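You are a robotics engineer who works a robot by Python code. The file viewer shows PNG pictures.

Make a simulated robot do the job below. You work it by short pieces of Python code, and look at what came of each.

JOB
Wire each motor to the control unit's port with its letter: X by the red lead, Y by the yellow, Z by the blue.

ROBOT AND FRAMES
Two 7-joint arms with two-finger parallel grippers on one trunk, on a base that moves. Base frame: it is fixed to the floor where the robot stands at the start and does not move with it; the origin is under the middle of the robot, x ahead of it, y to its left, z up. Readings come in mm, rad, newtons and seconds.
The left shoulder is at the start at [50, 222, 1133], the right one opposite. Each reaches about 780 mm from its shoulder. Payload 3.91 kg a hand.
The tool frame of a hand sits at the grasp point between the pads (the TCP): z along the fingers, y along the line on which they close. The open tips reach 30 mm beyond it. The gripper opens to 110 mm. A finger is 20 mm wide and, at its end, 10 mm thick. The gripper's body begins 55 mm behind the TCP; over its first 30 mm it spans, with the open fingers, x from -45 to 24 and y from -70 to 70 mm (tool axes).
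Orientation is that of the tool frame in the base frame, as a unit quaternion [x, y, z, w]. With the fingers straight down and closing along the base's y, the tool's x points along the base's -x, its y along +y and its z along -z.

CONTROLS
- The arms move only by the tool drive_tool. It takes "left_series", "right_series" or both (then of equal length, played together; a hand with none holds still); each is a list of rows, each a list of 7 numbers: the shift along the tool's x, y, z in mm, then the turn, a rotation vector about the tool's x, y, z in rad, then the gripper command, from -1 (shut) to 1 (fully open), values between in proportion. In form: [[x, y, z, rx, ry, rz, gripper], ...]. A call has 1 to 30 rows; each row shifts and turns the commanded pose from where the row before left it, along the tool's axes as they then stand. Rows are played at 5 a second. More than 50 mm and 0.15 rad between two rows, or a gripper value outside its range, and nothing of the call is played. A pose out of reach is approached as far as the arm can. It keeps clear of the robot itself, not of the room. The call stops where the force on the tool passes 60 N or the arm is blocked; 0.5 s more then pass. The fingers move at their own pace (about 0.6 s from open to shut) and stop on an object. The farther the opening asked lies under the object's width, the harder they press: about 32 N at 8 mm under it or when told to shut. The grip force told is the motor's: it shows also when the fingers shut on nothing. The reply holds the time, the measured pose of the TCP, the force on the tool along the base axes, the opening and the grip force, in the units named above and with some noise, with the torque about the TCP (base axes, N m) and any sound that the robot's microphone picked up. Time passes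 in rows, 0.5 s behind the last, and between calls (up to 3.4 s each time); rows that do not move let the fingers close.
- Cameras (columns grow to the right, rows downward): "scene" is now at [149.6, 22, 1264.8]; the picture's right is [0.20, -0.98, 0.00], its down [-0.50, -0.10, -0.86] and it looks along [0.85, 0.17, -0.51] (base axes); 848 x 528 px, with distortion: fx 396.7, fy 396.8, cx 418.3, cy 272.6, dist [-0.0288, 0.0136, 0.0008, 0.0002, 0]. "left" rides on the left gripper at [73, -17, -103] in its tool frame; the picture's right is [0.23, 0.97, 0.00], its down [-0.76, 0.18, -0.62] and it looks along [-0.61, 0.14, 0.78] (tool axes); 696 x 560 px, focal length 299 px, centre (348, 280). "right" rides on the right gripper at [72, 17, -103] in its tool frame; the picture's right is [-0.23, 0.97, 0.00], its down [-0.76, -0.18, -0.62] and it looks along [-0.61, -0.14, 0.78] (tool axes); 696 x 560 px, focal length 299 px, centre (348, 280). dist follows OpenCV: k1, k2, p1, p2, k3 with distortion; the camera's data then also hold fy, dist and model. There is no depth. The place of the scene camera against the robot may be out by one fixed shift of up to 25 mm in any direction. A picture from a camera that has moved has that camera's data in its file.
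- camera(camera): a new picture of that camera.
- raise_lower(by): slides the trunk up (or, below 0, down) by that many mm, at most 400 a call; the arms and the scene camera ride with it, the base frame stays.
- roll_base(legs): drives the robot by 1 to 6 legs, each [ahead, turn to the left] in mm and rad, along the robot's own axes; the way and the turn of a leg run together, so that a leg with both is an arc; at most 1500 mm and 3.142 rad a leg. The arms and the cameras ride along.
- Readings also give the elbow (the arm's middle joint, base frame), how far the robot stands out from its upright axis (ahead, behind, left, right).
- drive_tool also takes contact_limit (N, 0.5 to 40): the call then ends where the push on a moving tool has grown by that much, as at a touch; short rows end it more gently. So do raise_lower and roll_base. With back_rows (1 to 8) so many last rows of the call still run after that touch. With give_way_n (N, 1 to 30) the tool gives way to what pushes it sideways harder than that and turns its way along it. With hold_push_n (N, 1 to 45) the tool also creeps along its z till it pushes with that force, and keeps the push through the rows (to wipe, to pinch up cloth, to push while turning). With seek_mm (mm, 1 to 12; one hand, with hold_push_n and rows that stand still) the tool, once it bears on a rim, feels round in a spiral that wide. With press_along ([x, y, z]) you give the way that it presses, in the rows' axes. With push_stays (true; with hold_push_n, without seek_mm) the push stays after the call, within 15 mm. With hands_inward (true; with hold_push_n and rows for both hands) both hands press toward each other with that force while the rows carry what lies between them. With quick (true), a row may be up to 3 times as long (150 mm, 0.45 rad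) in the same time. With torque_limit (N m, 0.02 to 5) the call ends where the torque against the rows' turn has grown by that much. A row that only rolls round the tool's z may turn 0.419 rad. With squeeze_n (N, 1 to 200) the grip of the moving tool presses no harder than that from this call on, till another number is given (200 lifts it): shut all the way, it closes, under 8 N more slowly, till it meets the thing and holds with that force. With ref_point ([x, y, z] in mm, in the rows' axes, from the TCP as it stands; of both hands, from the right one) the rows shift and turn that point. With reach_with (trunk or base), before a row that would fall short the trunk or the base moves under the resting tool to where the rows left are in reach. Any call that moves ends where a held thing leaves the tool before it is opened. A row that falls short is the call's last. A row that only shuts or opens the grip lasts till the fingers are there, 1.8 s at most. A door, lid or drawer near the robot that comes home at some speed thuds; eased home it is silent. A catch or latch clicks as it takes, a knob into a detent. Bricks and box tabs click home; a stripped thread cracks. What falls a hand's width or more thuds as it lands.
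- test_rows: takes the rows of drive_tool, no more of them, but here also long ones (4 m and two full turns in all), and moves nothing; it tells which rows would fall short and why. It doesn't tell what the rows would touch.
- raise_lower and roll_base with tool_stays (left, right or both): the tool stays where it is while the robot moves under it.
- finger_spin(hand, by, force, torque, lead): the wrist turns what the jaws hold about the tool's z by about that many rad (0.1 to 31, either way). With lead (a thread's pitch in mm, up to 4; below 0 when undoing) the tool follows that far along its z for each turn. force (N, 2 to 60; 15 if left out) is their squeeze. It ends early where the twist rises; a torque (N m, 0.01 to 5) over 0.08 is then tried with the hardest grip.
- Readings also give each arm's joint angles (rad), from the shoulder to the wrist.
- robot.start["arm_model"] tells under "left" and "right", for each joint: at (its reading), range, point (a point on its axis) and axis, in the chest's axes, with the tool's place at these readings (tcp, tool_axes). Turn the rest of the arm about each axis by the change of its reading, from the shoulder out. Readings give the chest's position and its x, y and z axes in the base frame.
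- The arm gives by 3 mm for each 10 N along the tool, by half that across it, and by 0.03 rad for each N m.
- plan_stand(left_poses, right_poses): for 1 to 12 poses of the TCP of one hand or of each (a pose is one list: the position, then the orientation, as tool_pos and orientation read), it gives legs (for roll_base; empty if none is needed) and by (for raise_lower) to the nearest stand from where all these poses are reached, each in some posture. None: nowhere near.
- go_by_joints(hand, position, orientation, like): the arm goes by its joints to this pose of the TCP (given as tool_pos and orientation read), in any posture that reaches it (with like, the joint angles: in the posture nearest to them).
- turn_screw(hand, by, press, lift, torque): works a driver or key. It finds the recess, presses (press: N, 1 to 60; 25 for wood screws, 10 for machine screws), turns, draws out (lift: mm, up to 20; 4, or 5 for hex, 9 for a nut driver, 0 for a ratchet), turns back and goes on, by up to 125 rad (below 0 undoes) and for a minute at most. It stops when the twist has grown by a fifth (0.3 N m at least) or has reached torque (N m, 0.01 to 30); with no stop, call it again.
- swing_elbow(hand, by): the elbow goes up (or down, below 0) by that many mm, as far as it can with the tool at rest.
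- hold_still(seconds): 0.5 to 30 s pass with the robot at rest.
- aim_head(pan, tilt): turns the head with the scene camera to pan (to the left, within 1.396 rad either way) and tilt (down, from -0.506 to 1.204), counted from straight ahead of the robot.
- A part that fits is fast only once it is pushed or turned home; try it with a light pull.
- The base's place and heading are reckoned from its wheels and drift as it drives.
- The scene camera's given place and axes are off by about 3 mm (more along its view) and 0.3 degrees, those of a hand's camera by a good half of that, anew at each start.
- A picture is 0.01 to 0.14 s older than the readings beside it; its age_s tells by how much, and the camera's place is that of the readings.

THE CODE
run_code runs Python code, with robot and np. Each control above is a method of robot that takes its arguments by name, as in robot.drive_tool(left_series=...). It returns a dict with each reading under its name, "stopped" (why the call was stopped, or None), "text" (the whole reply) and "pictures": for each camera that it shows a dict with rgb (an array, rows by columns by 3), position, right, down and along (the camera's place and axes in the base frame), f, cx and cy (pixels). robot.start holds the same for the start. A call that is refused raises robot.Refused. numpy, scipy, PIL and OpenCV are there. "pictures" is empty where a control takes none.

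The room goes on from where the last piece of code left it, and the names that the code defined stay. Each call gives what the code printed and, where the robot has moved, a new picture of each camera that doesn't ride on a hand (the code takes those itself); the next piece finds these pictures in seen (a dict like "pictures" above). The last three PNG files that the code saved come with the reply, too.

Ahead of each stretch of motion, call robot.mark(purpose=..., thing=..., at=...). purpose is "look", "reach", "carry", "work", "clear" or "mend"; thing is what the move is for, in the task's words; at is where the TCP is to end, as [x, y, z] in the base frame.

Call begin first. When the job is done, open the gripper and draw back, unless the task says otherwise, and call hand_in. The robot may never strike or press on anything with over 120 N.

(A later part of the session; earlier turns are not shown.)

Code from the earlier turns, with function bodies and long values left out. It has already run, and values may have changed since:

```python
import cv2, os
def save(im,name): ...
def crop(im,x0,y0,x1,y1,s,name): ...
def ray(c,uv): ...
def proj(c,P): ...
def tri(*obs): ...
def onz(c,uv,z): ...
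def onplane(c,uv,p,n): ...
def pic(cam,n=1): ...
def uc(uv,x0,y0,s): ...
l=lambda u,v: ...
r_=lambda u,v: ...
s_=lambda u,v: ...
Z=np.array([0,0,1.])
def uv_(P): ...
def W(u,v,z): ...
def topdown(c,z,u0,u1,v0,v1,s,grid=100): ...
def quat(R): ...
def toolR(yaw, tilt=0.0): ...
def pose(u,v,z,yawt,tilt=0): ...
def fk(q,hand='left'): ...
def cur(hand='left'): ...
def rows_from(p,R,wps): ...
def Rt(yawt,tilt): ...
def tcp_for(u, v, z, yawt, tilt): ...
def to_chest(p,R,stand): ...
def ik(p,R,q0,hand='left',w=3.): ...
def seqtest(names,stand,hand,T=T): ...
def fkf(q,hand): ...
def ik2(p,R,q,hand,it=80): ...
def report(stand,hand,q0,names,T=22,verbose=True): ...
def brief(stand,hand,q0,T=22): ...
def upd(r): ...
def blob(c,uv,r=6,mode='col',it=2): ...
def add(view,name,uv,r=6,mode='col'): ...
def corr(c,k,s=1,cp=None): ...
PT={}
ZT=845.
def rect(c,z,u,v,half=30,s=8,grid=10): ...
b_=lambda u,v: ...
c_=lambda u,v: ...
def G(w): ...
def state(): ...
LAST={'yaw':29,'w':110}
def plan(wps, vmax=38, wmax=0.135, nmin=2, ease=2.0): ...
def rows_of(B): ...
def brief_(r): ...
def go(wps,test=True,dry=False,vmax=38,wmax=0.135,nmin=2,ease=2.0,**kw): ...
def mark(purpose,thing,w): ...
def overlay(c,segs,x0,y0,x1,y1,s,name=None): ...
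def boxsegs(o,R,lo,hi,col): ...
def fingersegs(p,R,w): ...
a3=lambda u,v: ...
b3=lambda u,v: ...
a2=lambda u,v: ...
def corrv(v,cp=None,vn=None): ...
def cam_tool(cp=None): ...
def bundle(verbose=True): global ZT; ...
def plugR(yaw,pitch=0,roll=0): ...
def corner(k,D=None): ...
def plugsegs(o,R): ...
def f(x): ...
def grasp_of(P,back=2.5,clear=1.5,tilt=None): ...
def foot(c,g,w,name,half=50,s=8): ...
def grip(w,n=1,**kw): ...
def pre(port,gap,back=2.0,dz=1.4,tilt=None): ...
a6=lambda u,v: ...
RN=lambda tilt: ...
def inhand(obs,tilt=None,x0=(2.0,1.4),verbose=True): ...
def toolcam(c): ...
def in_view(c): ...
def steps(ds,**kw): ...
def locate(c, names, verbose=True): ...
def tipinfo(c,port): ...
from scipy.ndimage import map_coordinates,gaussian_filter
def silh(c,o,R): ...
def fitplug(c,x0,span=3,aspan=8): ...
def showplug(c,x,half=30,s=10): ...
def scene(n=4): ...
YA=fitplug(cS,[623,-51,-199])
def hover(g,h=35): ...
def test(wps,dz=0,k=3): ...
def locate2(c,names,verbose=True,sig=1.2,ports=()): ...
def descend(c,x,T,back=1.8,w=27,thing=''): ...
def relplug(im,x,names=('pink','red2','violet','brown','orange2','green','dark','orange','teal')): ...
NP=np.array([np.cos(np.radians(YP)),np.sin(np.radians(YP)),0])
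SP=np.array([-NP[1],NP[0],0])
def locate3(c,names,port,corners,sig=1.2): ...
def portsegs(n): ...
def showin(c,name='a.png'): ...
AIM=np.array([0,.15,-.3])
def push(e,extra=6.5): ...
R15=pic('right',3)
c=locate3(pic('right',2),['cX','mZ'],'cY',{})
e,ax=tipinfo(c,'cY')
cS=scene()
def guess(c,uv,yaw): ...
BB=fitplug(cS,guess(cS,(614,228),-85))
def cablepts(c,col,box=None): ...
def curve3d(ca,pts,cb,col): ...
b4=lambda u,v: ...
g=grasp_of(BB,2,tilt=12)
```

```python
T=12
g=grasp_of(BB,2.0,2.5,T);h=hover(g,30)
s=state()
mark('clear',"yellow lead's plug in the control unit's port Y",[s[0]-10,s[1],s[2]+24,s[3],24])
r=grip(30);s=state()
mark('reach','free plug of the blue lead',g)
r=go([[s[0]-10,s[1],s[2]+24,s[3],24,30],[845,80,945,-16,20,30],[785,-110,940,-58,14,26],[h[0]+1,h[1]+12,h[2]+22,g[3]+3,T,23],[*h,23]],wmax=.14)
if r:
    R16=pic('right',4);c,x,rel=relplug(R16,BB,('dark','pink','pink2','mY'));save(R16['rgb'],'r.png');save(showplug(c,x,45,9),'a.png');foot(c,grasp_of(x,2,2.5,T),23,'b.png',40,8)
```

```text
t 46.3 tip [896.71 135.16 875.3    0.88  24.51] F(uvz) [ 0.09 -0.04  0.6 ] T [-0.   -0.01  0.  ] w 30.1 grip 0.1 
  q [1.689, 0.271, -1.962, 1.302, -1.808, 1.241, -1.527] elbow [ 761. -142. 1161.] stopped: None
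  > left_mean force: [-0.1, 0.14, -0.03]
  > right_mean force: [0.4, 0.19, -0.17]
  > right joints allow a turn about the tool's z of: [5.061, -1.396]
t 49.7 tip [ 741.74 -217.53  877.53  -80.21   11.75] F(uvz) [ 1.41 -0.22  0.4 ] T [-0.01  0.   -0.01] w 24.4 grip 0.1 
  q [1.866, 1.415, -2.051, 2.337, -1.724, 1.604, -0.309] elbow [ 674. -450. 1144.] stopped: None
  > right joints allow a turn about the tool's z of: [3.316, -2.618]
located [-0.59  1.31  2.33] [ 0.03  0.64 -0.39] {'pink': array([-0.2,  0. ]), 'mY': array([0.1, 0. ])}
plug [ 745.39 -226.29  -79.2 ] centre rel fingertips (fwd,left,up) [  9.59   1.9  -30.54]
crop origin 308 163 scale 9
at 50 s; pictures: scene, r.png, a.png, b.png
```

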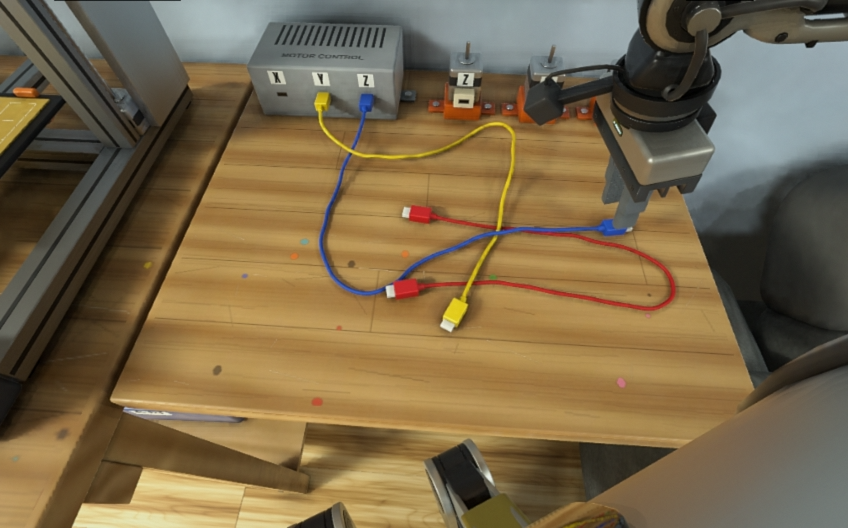

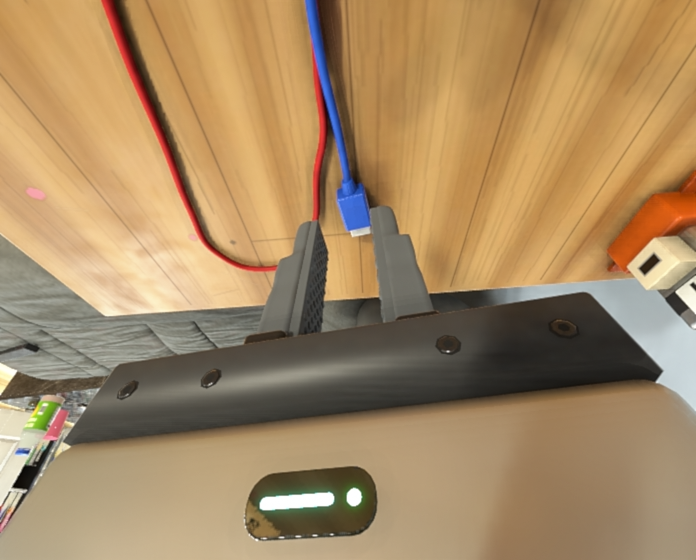

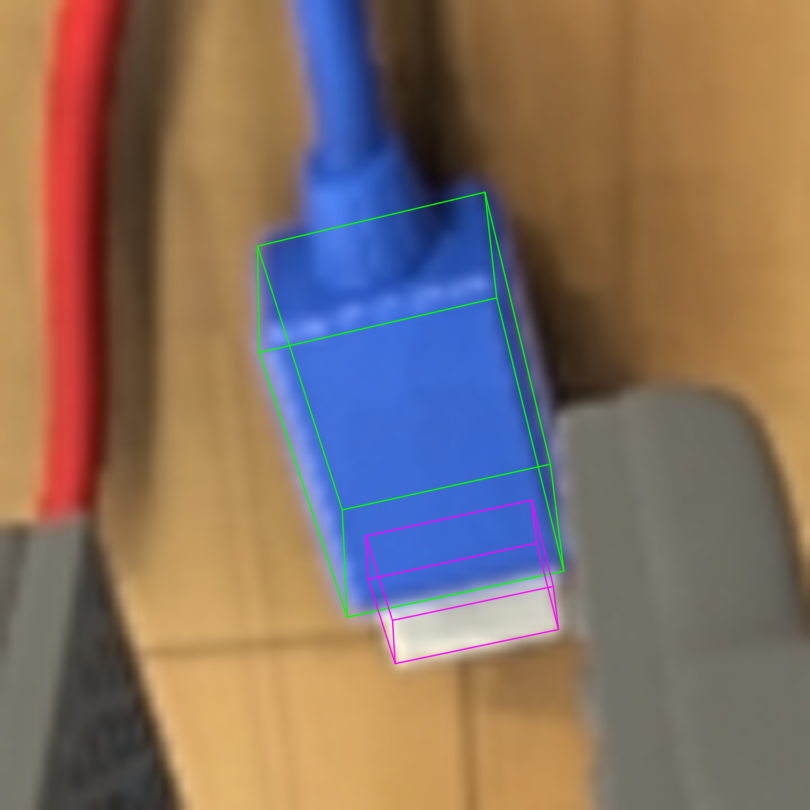

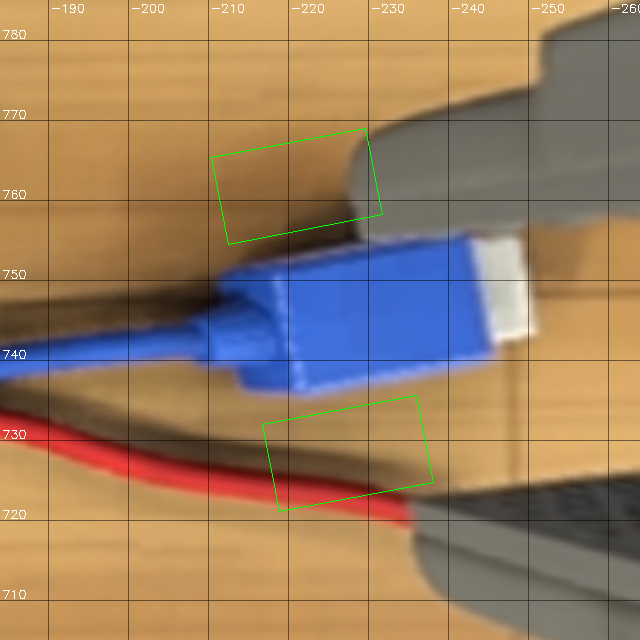

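```python
def descend(c,x,T,back=2.0,clear=1.5,side=0,thing=''):
    p,R=in_view(c);off=state()[:3]-uv_(p+30*R[:,2])
    g=grasp_of(x,back,clear,T);g[:3]+=off;a=np.radians(x[2]);g[:2]+=side*np.array([-np.sin(a),np.cos(a)]);print('aim',g)
    mark('reach',thing,g);w=LAST['w']
    r=go([[*hover(g,16),w],[*g,w]],vmax=12,contact_limit=6)
    return r,g
r,g=descend(c,x,12,2.0,3.0,0.8,'free plug of the blue lead')
R17=pic('right',3);c,x,rel=relplug(R17,x,('dark','pink','pink2','mY'));save(showplug(c,x,60,8),'a.png')
```

```text
aim [ 745.81 -224.48  846.37  -79.2    12.  ]
t 51.6 tip [ 746.43 -223.39  845.99  -79.25   12.28] F(uvz) [0.42 0.27 0.3 ] T [-0.01  0.04 -0.01] w 24.4 grip 0.0 
  q [1.785, 1.408, -2.094, 2.307, -1.827, 1.524, -0.325] elbow [ 677. -451. 1135.] stopped: None
  > right joints allow a turn about the tool's z of: [3.316, -2.618]
located [0. 0. 0.] [0. 0. 0.] {}
plug [ 745.31 -224.71  -79.17] centre rel fingertips (fwd,left,up) [ 0.47 -1.25  2.27]
crop origin 286 176 scale 8
at 52 s; pictures: scene, a.png
```

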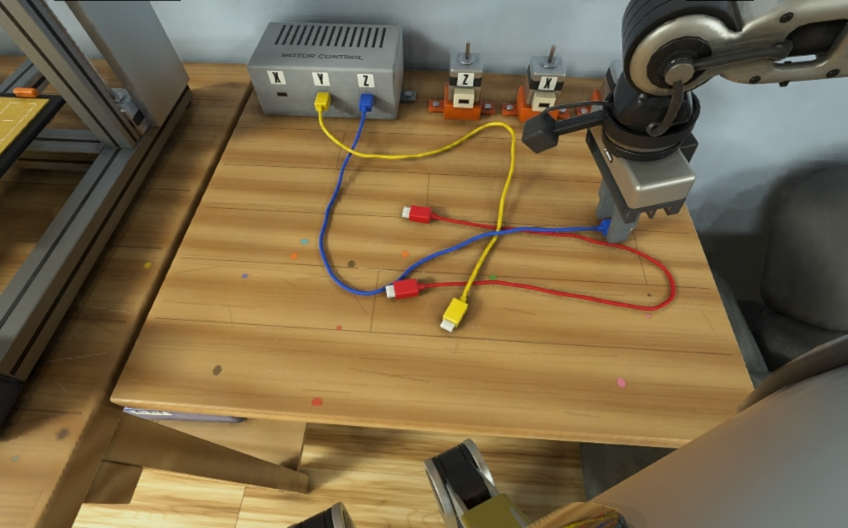

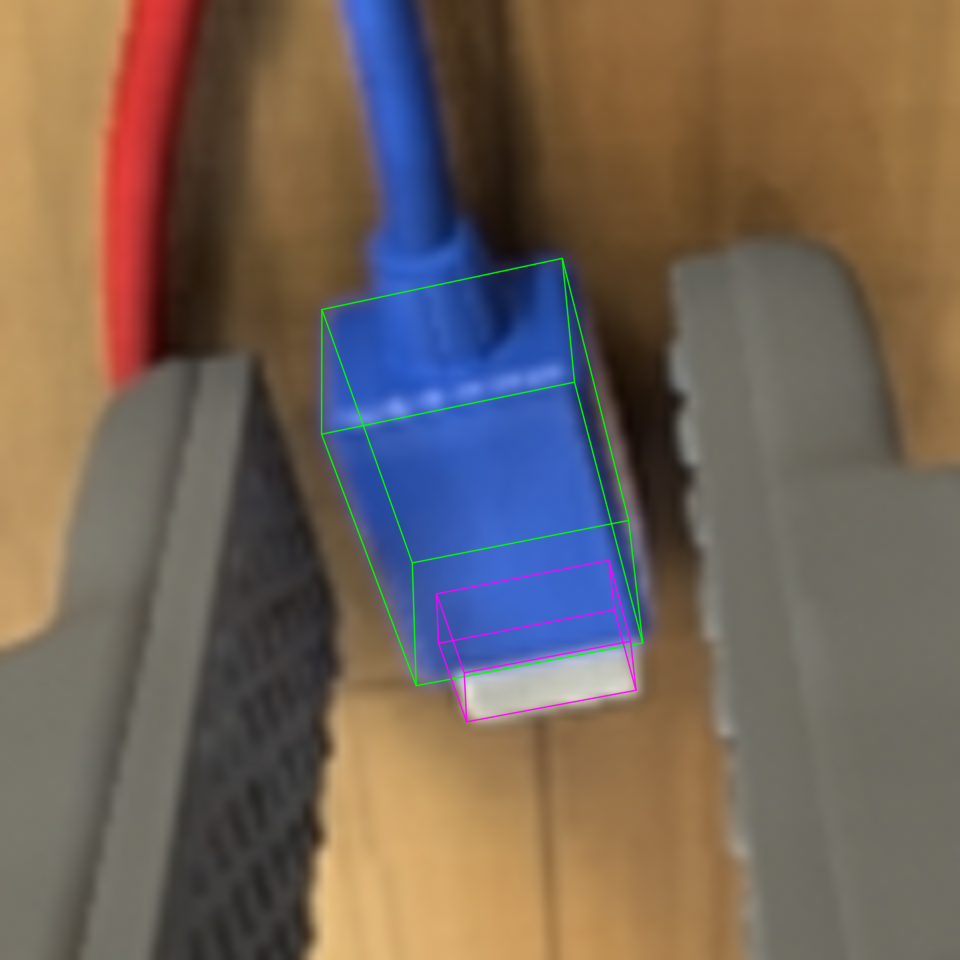

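```python
r=grip(0,2)
if 13.5<r['right_gripper_width']<16:
    T=12;w=pre('mZ',10,2.0,1.2,T)
    mark('carry',"blue lead's plug to motor Z",pre('mZ',-8,2.0,1.2,T))
    r=go([[748,-212,890,-76,T,0],[765,-135,990,-55,T,0],[790,-10,1045,-20,T,0],[842,22,965,-8,T,0],[868,-25,900,-2,T,0],[*w,0]],vmax=34)
    if r:
        R18=pic('right',4);save(R18['rgb'],'r.png');crop(R18['rgb'],290,180,430,320,8,'a.png')
```

```text
t 52.3 tip [ 746.43 -223.39  845.89  -79.25   12.28] F(uvz) [-0.17 -0.15 -0.2 ] T [-0.01 -0.01 -0.02] w 14.8 grip 32.3 
  q [1.785, 1.408, -2.094, 2.307, -1.827, 1.524, -0.325] elbow [ 677. -451. 1135.] stopped: None
  > left_mean force: [0.12, 0.0, 0.1]
  > right_mean force: [-0.15, 0.05, -0.04]
  > right joints allow a turn about the tool's z of: [3.316, -2.618]
t 56.3 tip [881.98 -48.06 876.55   1.38  11.95] F(uvz) [ 0.47 -0.18 -0.7 ] T [-0.01  0.    0.02] w 14.7 grip 32.0 
  q [1.738, 0.881, -1.939, 1.766, -1.723, 1.276, -1.74] elbow [ 763. -318. 1162.] stopped: None
  > right joints allow a turn about the tool's z of: [4.712, -1.222]
at 56 s; pictures: scene, r.png, a.png
```

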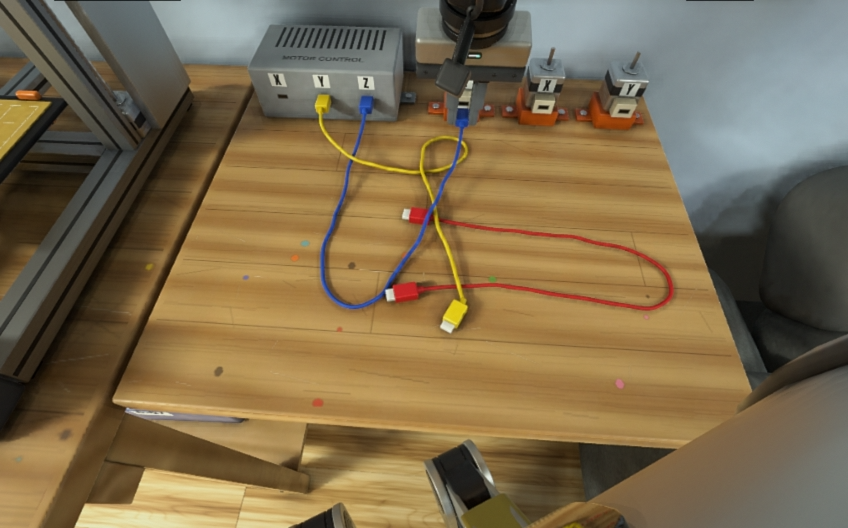

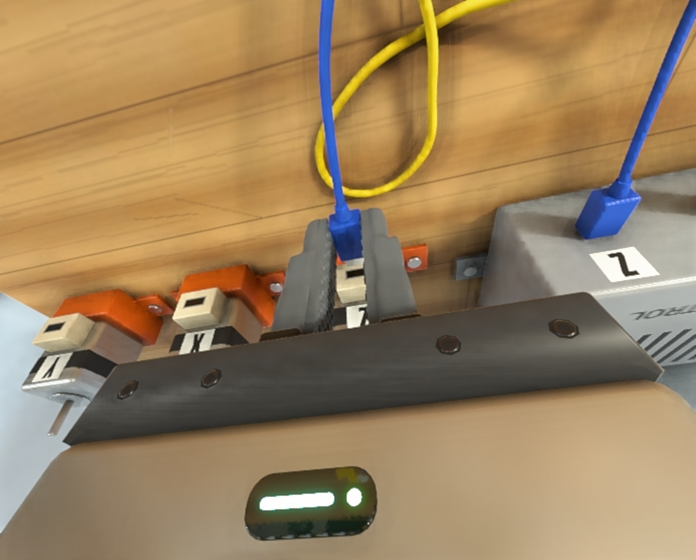

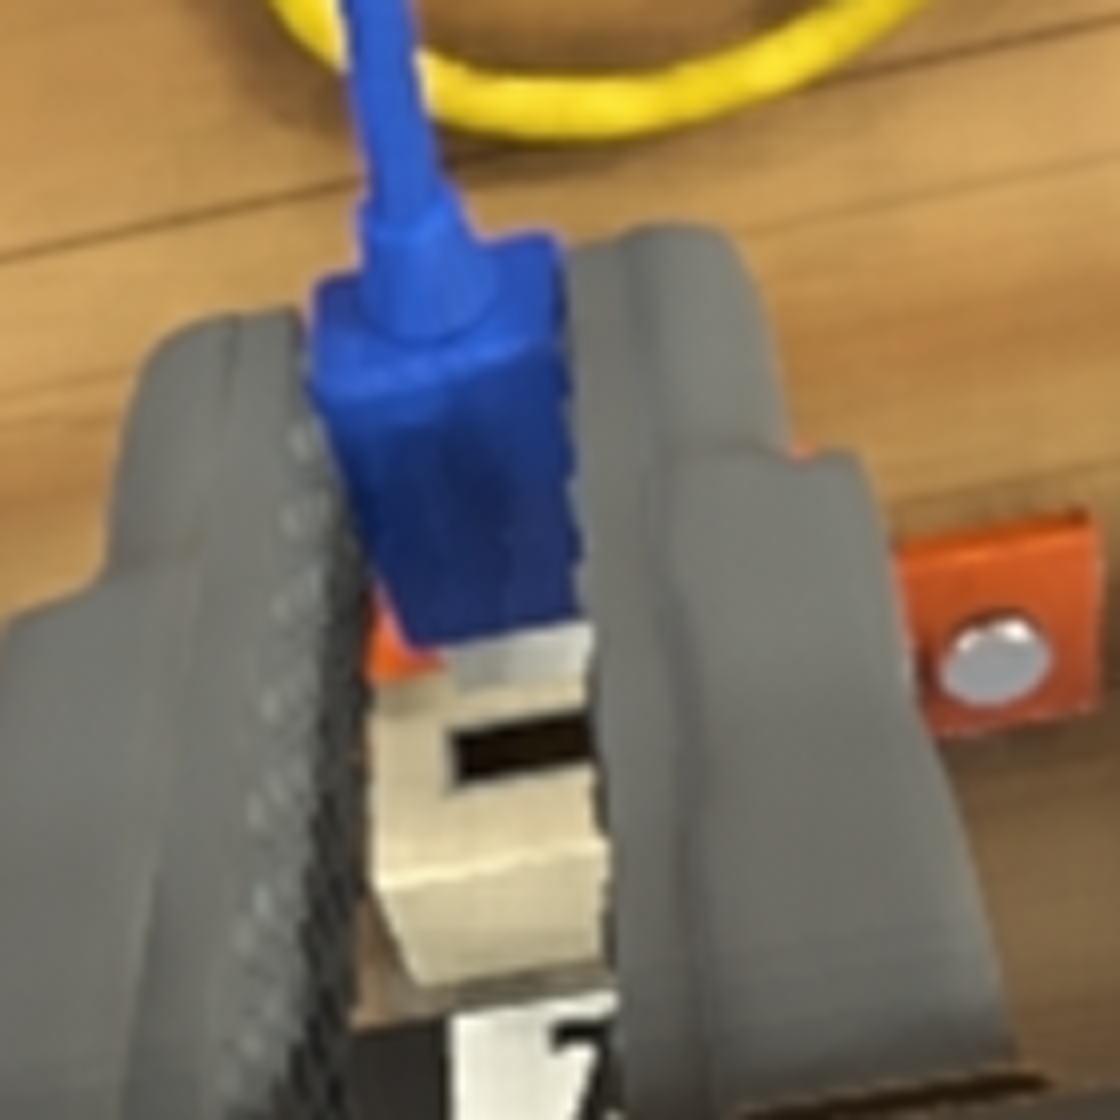

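```python
print(uv_(PT['shY']))
HP=inhand(dict(Rrb=a6(311,281),Rlb=a6(558,228),Rrt=a6(314,403),Frt=a6(410,653),Trt=a6(453,694)),12,(2,1.2))
c=locate3(R18,['mX','mY'],'mZ',dict(rt=a6(455,788),rb=a6(451,734)));e,ax=tipinfo(c,'mZ');showin(c)
cS=scene();crop(cS['rgb'],300,100,540,345,5,'b.png')
```

```text
[ 953.56 -256.82  936.15]
in hand [ 1.69  0.01  1.53  0.06  0.33 -0.06] res 0.5752802498995493
located [-0.8  -0.02  1.08] [-0.39 -0.28  1.  ] {'mX': array([-0.3, -0.1]), 'mY': array([0.1, 0.1]), 'rt': array([0., 0.]), 'rb': array([0.2, 0. ])}
tip rel port (depth,left,up) [-11.34   1.98   1.38] yaw,pitch [0.35 0.28]
scene offset [-1.12  0.52]
at 56 s; pictures: a.png, b.png
```

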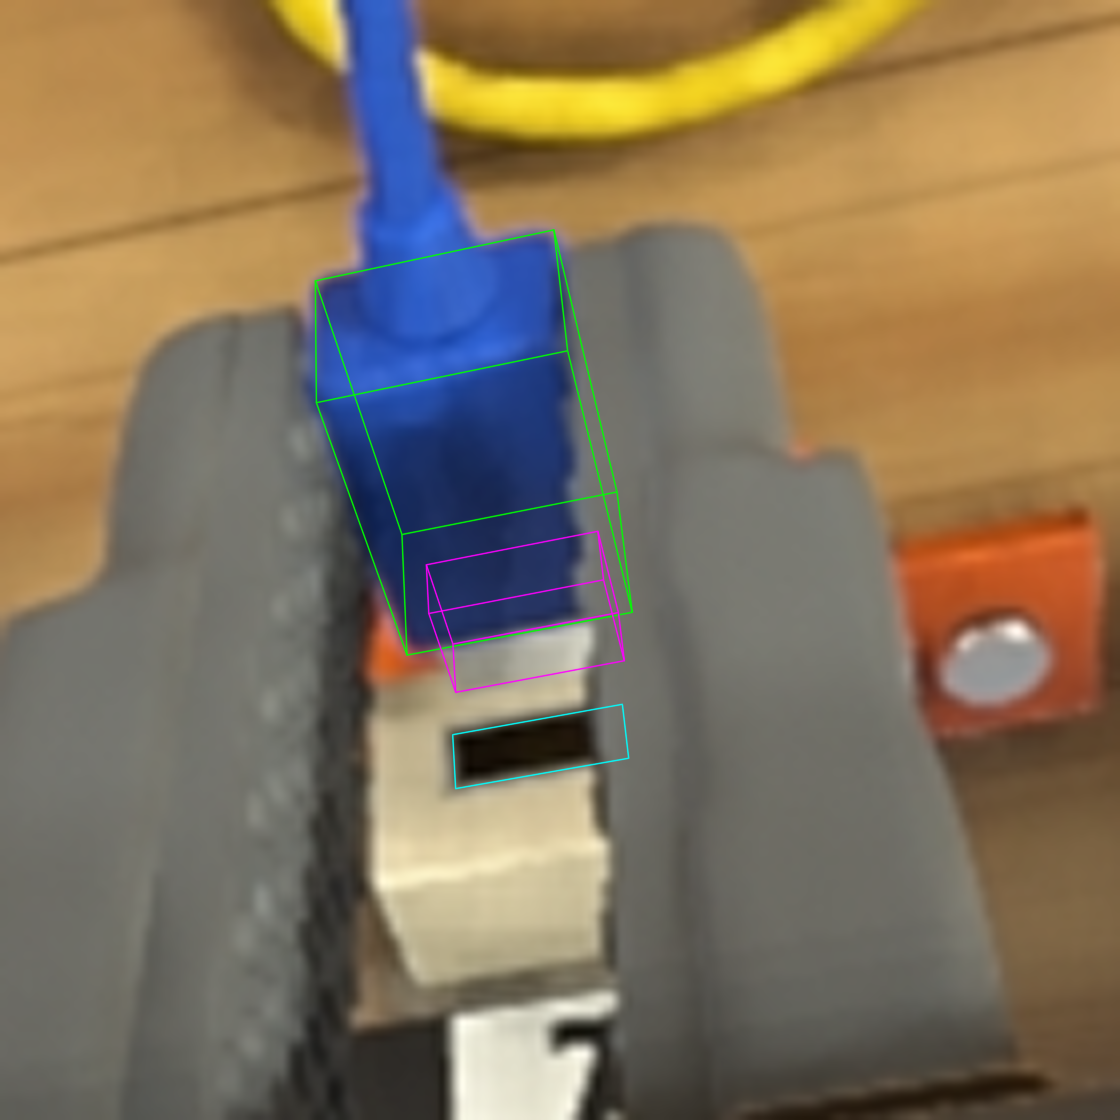

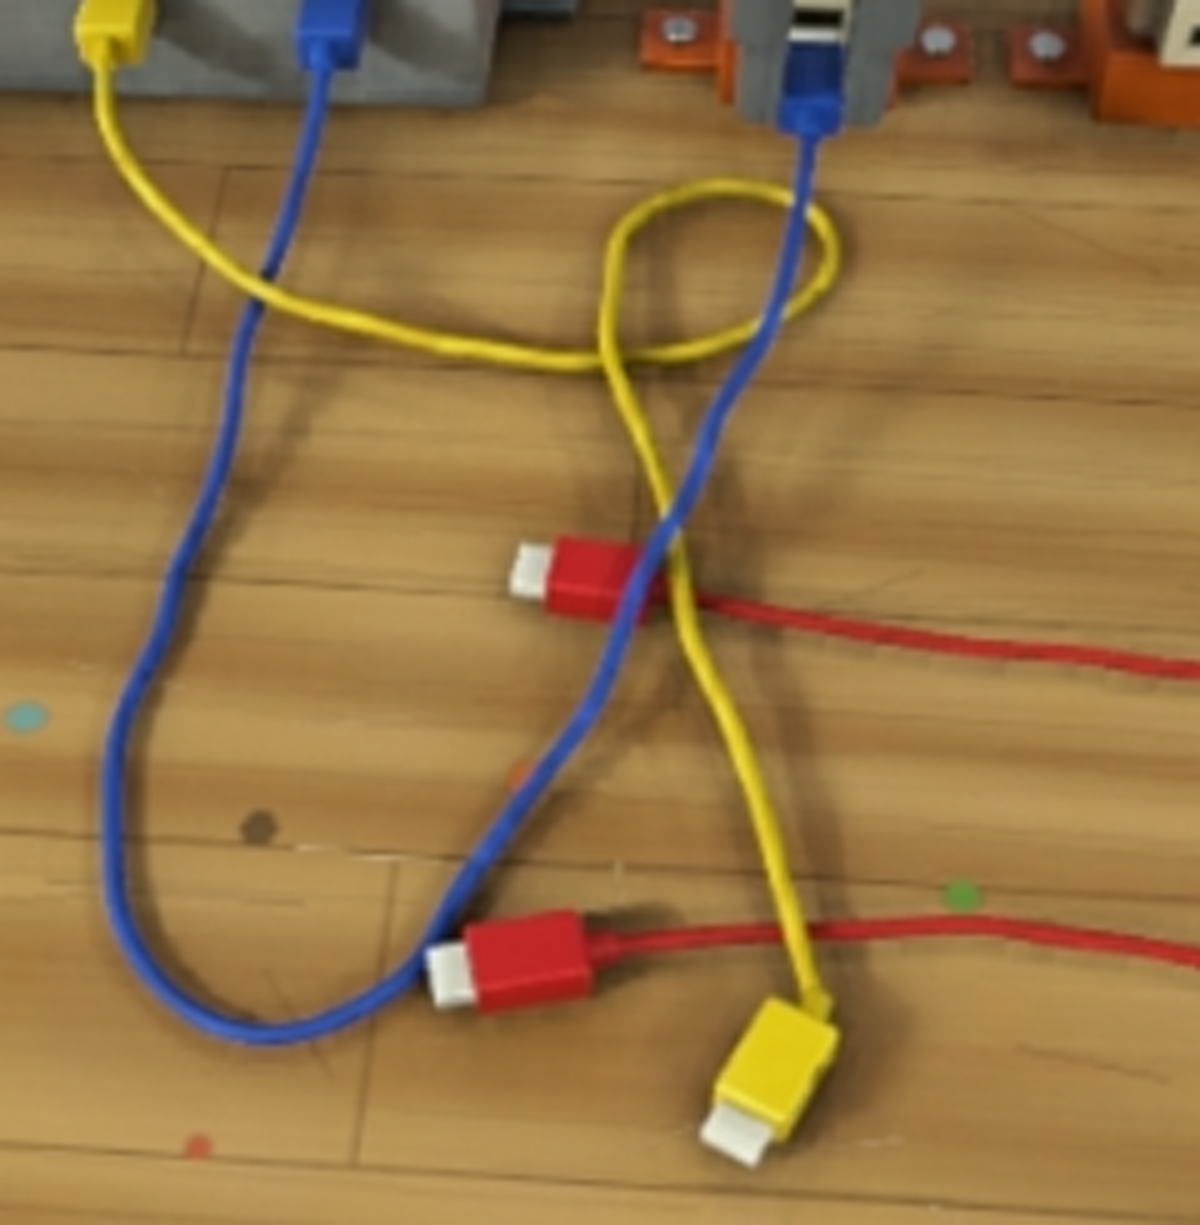

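```python
AIM=np.array([0,.15,-.1])
def insert(e,port,names,thing,T,**kw):
    mark('work',thing,pre(port,-8,2,1,T))
    cc=SP*(AIM[1]-e[1])+Z*(AIM[2]-e[2]);d=-3-e[0]
    r=steps([NP*d*.33+cc*.55,NP*d*.37+cc*.45,NP*d*.3])
    c=locate3(pic('right',3),names,port,{});e,ax=tipinfo(c,port);showin(c,'a.png')
    if np.abs(e[1:]-AIM[1:]).max()>1.0 or r['stopped']: print('not lined up');return e
    r=push(e)
    c=locate3(pic('right',3),names,port,{});e,ax=tipinfo(c,port);showin(c,'b.png');return e
e=insert(e,'mZ',['mX','mY'],"push the blue lead's plug into motor Z",12)
```

```text
t 57.2 tip [890.17 -48.65 875.74   1.16  11.84] F(uvz) [-0.18  0.93  0.  ] T [0.02 0.02 0.  ] w 14.7 grip 31.9 
  q [1.731, 0.876, -1.936, 1.731, -1.716, 1.269, -1.768] elbow [ 764. -317. 1160.] stopped: None
  > right joints allow a turn about the tool's z of: [4.712, -1.222]
located [ 0.82 -0.25  1.27] [-2.05 -1.23  1.73] {'mX': array([-0. , -0.1]), 'mY': array([0. , 0.1])}
tip rel port (depth,left,up) [-2.42 -0.02 -1.11] yaw,pitch [0.22 0.3 ]
not lined up
at 57 s; pictures: scene, a.png
```

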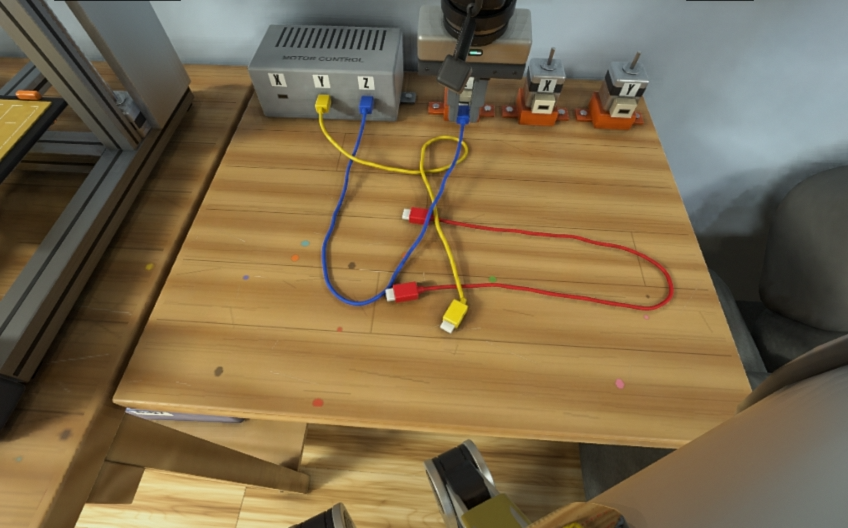

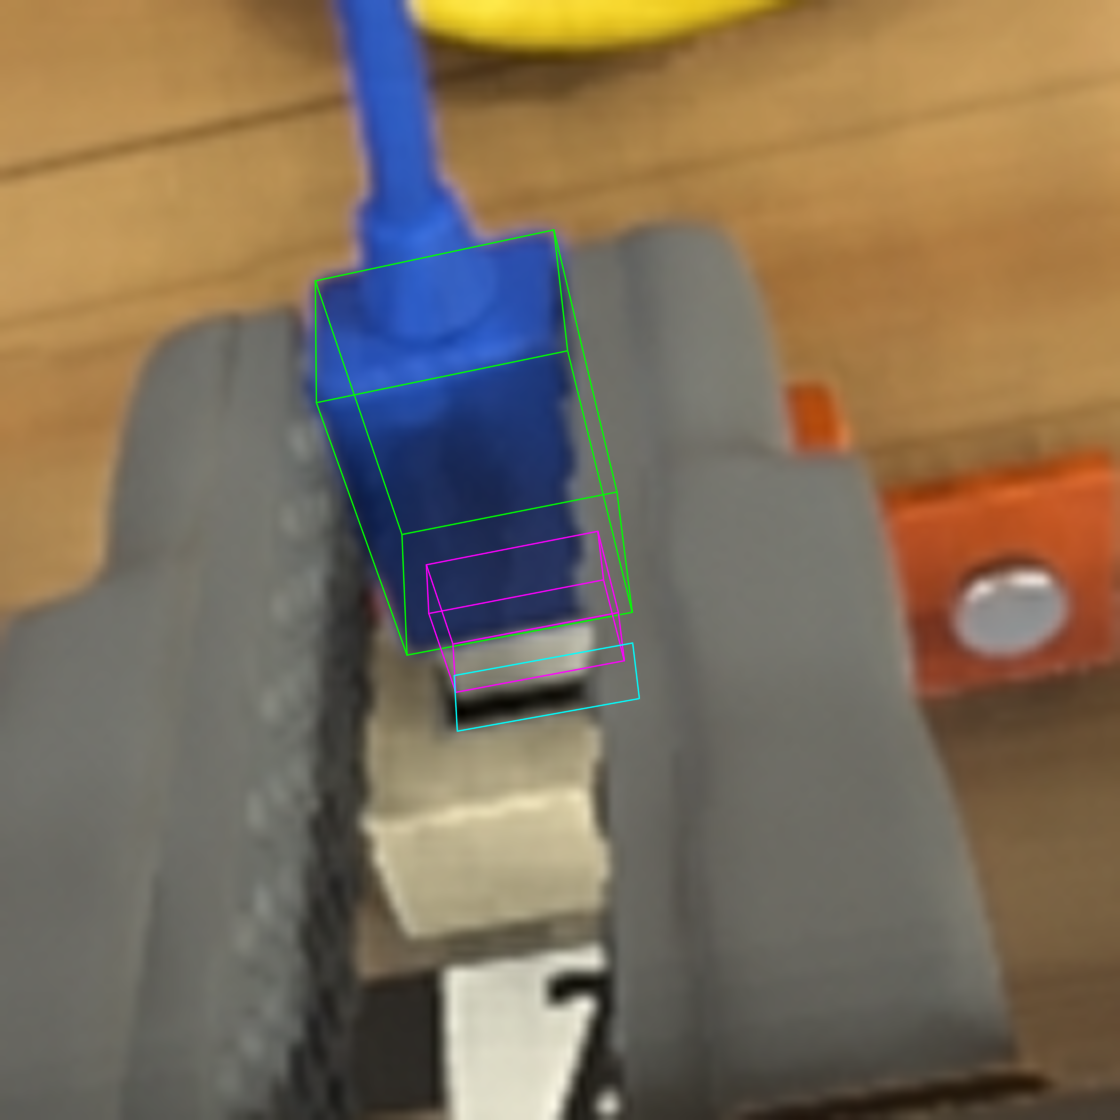

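```python
PT['mY']=W(919.2,-257.5,877.35)
c=locate3(R18,['mX','mY'],'mZ',dict(rt=a6(455,788),rb=a6(451,734)));tipinfo(c,'mZ')
R19=pic('right',5)
for i in range(3):
    im=pic('right',1);im['rgb']=R19['rgb']
    c=locate3(im,['mX','mY'],'mZ',dict(rt=a6(451,732)));e,ax=tipinfo(c,'mZ')
crop(R19['rgb'],330,250,375,290,24,'a.png')
```

```text
located [-0.76 -0.13  1.06] [1.18 0.35 1.68] {'mX': array([-0.5, -0. ]), 'mY': array([0.2, 0. ]), 'rt': array([0.1, 0. ]), 'rb': array([0.2, 0. ])}
tip rel port (depth,left,up) [-11.3    1.94   1.36] yaw,pitch [0.39 0.28]
located [0.45 0.08 1.6 ] [-0.52 -0.61  2.71] {'mX': array([-0.3,  0.1]), 'mY': array([0.1, 0. ]), 'rt': array([ 0.1, -0.1])}
tip rel port (depth,left,up) [-2.79  0.39 -0.77] yaw,pitch [0.28 0.3 ]
located [0.45 0.08 1.6 ] [-0.52 -0.61  2.71] {'mX': array([-0.3,  0.1]), 'mY': array([0.1, 0. ]), 'rt': array([ 0.1, -0.1])}
tip rel port (depth,left,up) [-2.79  0.39 -0.77] yaw,pitch [0.28 0.3 ]
located [0.45 0.08 1.6 ] [-0.52 -0.61  2.71] {'mX': array([-0.3,  0.1]), 'mY': array([0.1, 0. ]), 'rt': array([ 0.1, -0.1])}
tip rel port (depth,left,up) [-2.79  0.39 -0.77] yaw,pitch [0.28 0.3 ]
at 57 s; pictures: a.png
```

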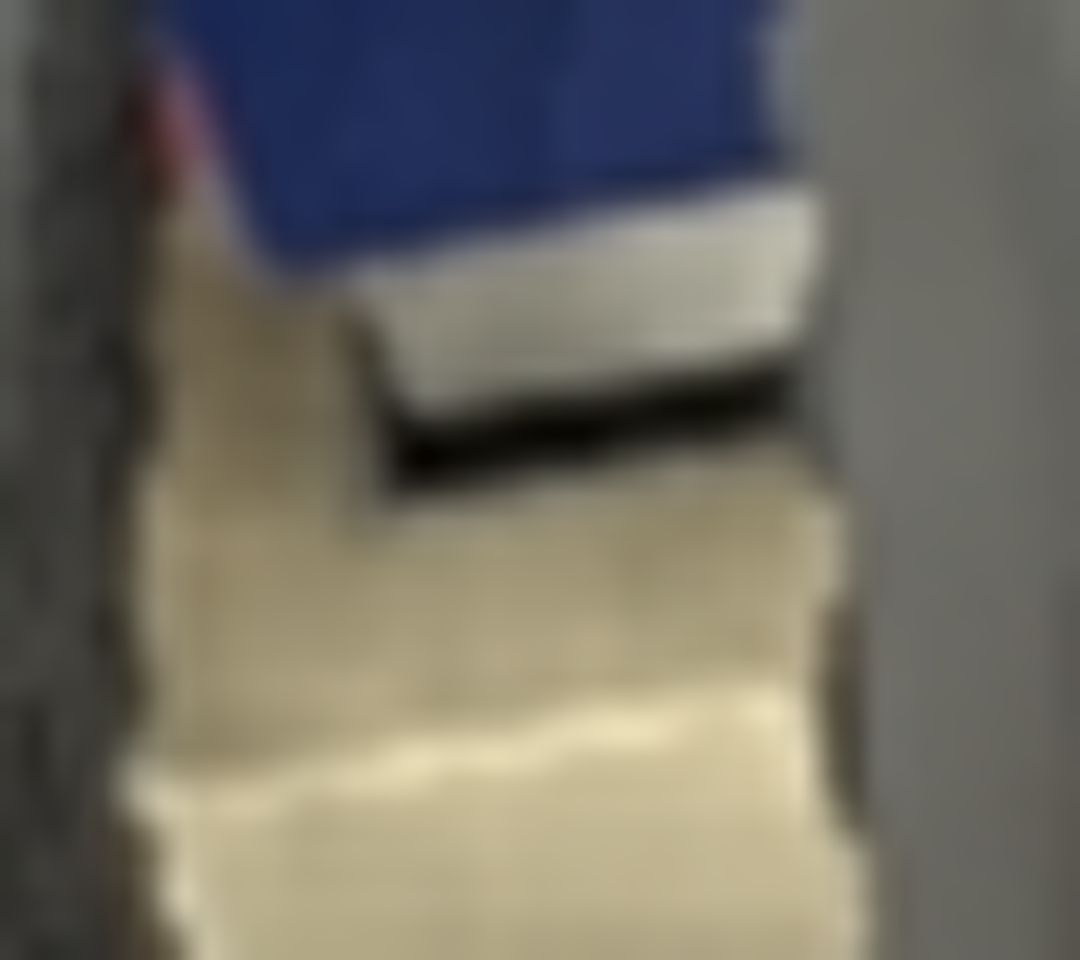

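```python
e=np.array([-2.9,.39,-.6])
r=push(e)
c=locate3(pic('right',3),['mX','mY'],'mZ',{});e,ax=tipinfo(c,'mZ');showin(c,'a.png')
```

```text
t 59.5 tip [901.45 -48.92 875.05   1.33  10.96] F(uvz) [-13.12  -2.36   0.7 ] T [-0.05  0.32 -0.09] w 14.7 grip 31.6 
  q [1.721, 0.859, -1.925, 1.662, -1.682, 1.274, -1.826] elbow [ 765. -312. 1158.] stopped: None
  > right joints allow a turn about the tool's z of: [4.887, -1.047]
  > heard: snap
located [ 0.85 -0.97  0.71] [-0.88 -0.6   2.54] {'mX': array([-0.1, -0. ]), 'mY': array([0.1, 0.1])}
tip rel port (depth,left,up) [ 8.07 -0.62 -1.01] yaw,pitch [ 0.13 -0.77]
at 59 s; pictures: scene, a.png
```

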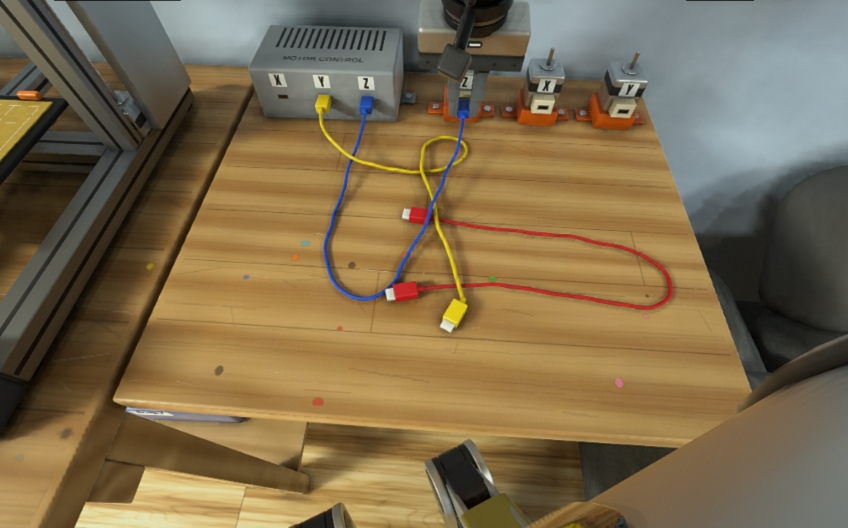

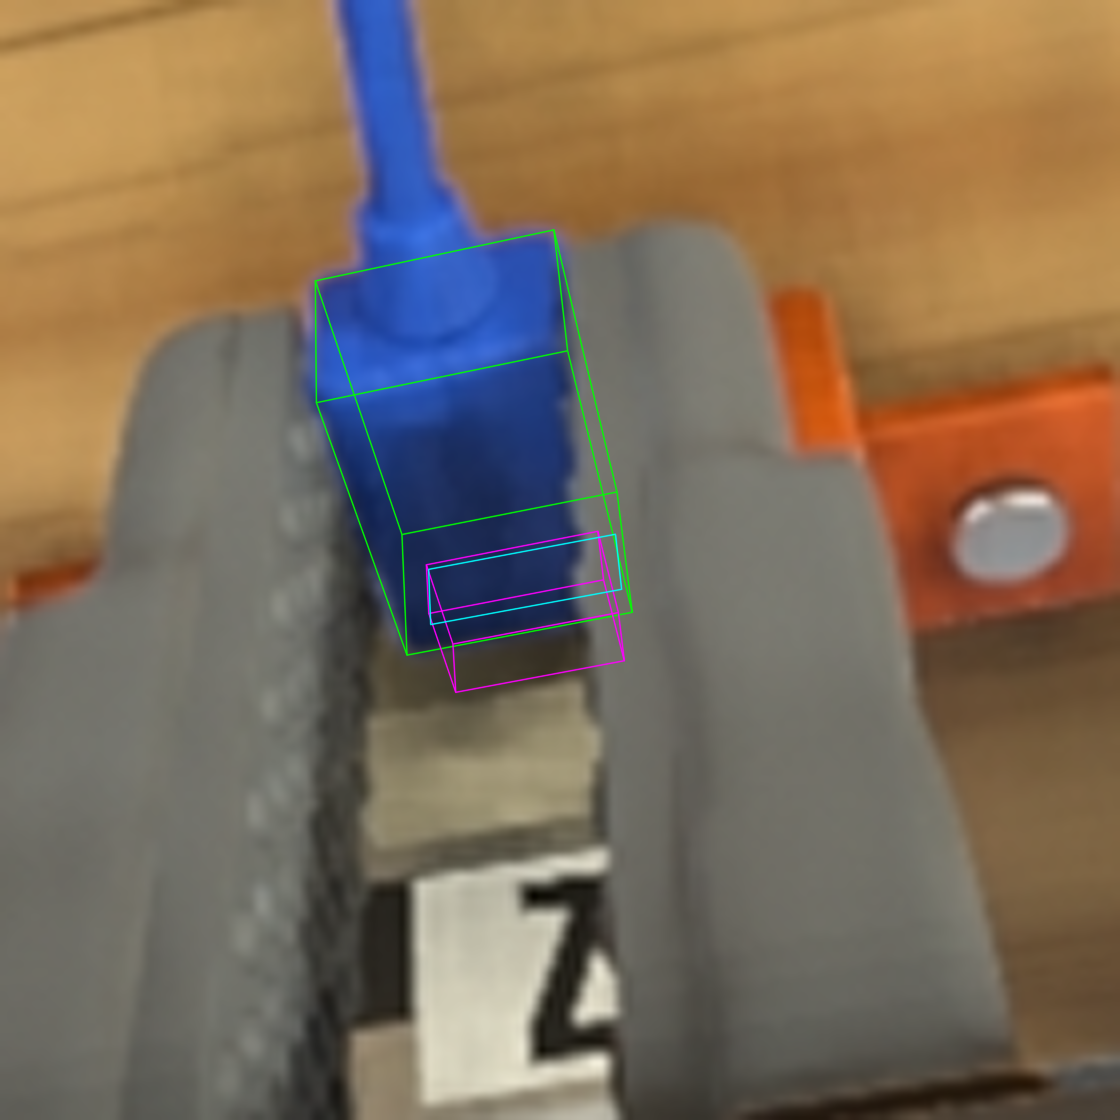

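```python
r=steps([-NP*3.0]*3+[NP*0])
c=locate3(pic('right',2),['mX','mY'],'mZ',{});e,ax=tipinfo(c,'mZ')
cS=scene();YA=fitplug(cS,YA);print(YA);save(showplug(cS,YA),'b.png')
T=17
g=grasp_of(YA,2.0,1.5,T);h=hover(g,30);s=state()
out=[[s[0]-6,s[1],s[2]+26,s[3],12,30],[860,-47,945,-25,13,30],[750,-50,950,-115,T,30],[h[0]+20,h[1]-2,h[2]+26,g[3]+13,T,30],[*h,30]]
carry=[[*g,30],[630,-65,885,-194,T,0],[675,-135,930,-155,T,0],[735,-205,940,-105,T,0],[810,-250,920,-45,T,0],[*pre('mY',10,tilt=T),0]]
print(test(out+carry))
```

```text
t 60.6 tip [902.64 -49.42 874.29   1.26  12.29] F(uvz) [ 3.28  0.45 -1.5 ] T [-0.02 -0.1   0.03] w 14.7 grip 32.7 
  q [1.724, 0.871, -1.929, 1.696, -1.716, 1.265, -1.794] elbow [ 763. -316. 1160.] stopped: None
  > right joints allow a turn about the tool's z of: [4.712, -1.222]
located [ 0.13 -0.77  0.23] [-1.37 -0.61  2.21] {'mX': array([-0.1, -0.1]), 'mY': array([0.1, 0.1])}
tip rel port (depth,left,up) [ 8.08 -0.68 -0.75] yaw,pitch [0.09 0.64]
scene offset [-1.18  0.68]
[ 623.21  -50.3  -205.82]
crop origin 425 284 scale 10
(57, 2, 'every row is in reach')
at 61 s; pictures: scene, b.png
```

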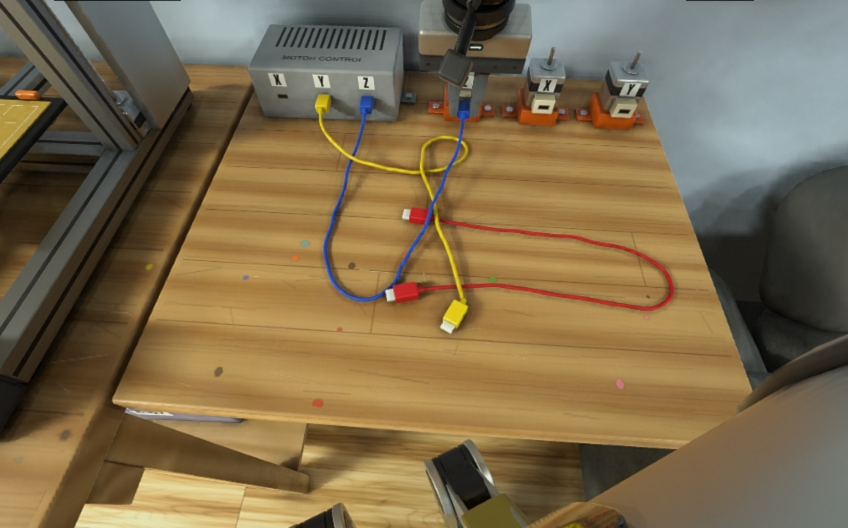

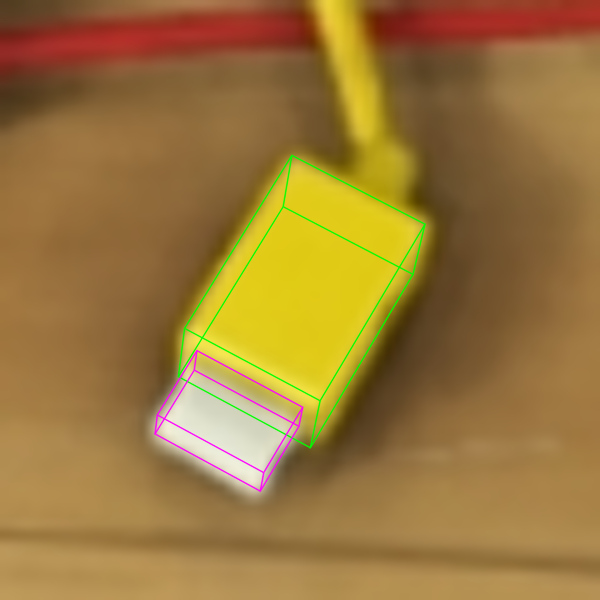

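```python
mark('clear',"blue lead's plug in motor Z",out[0])
r=grip(28)
mark('reach','free plug of the yellow lead',g)
r=go([[*o[:5],28] for o in out],wmax=.14)
if r:
    R20=pic('right',4);c,x,rel=relplug(R20,YA,('pink','red2','violet','brown','red','brown2','orange'));save(R20['rgb'],'r.png');save(showplug(c,x,45,9),'a.png');foot(c,grasp_of(x,2,1.5,T),28,'b.png',40,8)
```

```text
t 61.6 tip [900.64 -49.03 876.39   1.16  12.31] F(uvz) [ 0.5  -0.09 -0.8 ] T [0.01 0.01 0.02] w 27.6 grip 0.0 
  q [1.724, 0.873, -1.929, 1.7, -1.717, 1.264, -1.791] elbow [ 763. -316. 1160.] stopped: None
  > left_mean force: [-0.16, -0.04, -0.25]
  > right_mean force: [-0.03, 0.17, 0.3]
  > right joints allow a turn about the tool's z of: [4.712, -1.222]
t 67.9 tip [ 631.54  -57.17  874.33 -205.81   17.14] F(uvz) [-0.74 -0.25 -0.1 ] T [-0.01 -0.01 -0.01] w 27.6 grip 0.1 
  q [1.845, 0.995, -2.079, 2.358, -1.407, 1.087, 2.199] elbow [ 747. -352. 1171.] stopped: None
  > right joints allow a turn about the tool's z of: [0.873, -5.236]
located [-1.05  1.88  0.61] [ 2.91 -0.73  2.09] {'violet': array([-0.5, -0.4]), 'red': array([-8.3, -1.3]), 'brown2': array([2.1, 0.4]), 'orange': array([0.4, 6.1])}
plug [ 622.31  -51.22 -203.82] centre rel fingertips (fwd,left,up) [  8.83  -0.67 -28.54]
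crop origin 303 161 scale 9
at 68 s; pictures: scene, r.png, a.png, b.png
```

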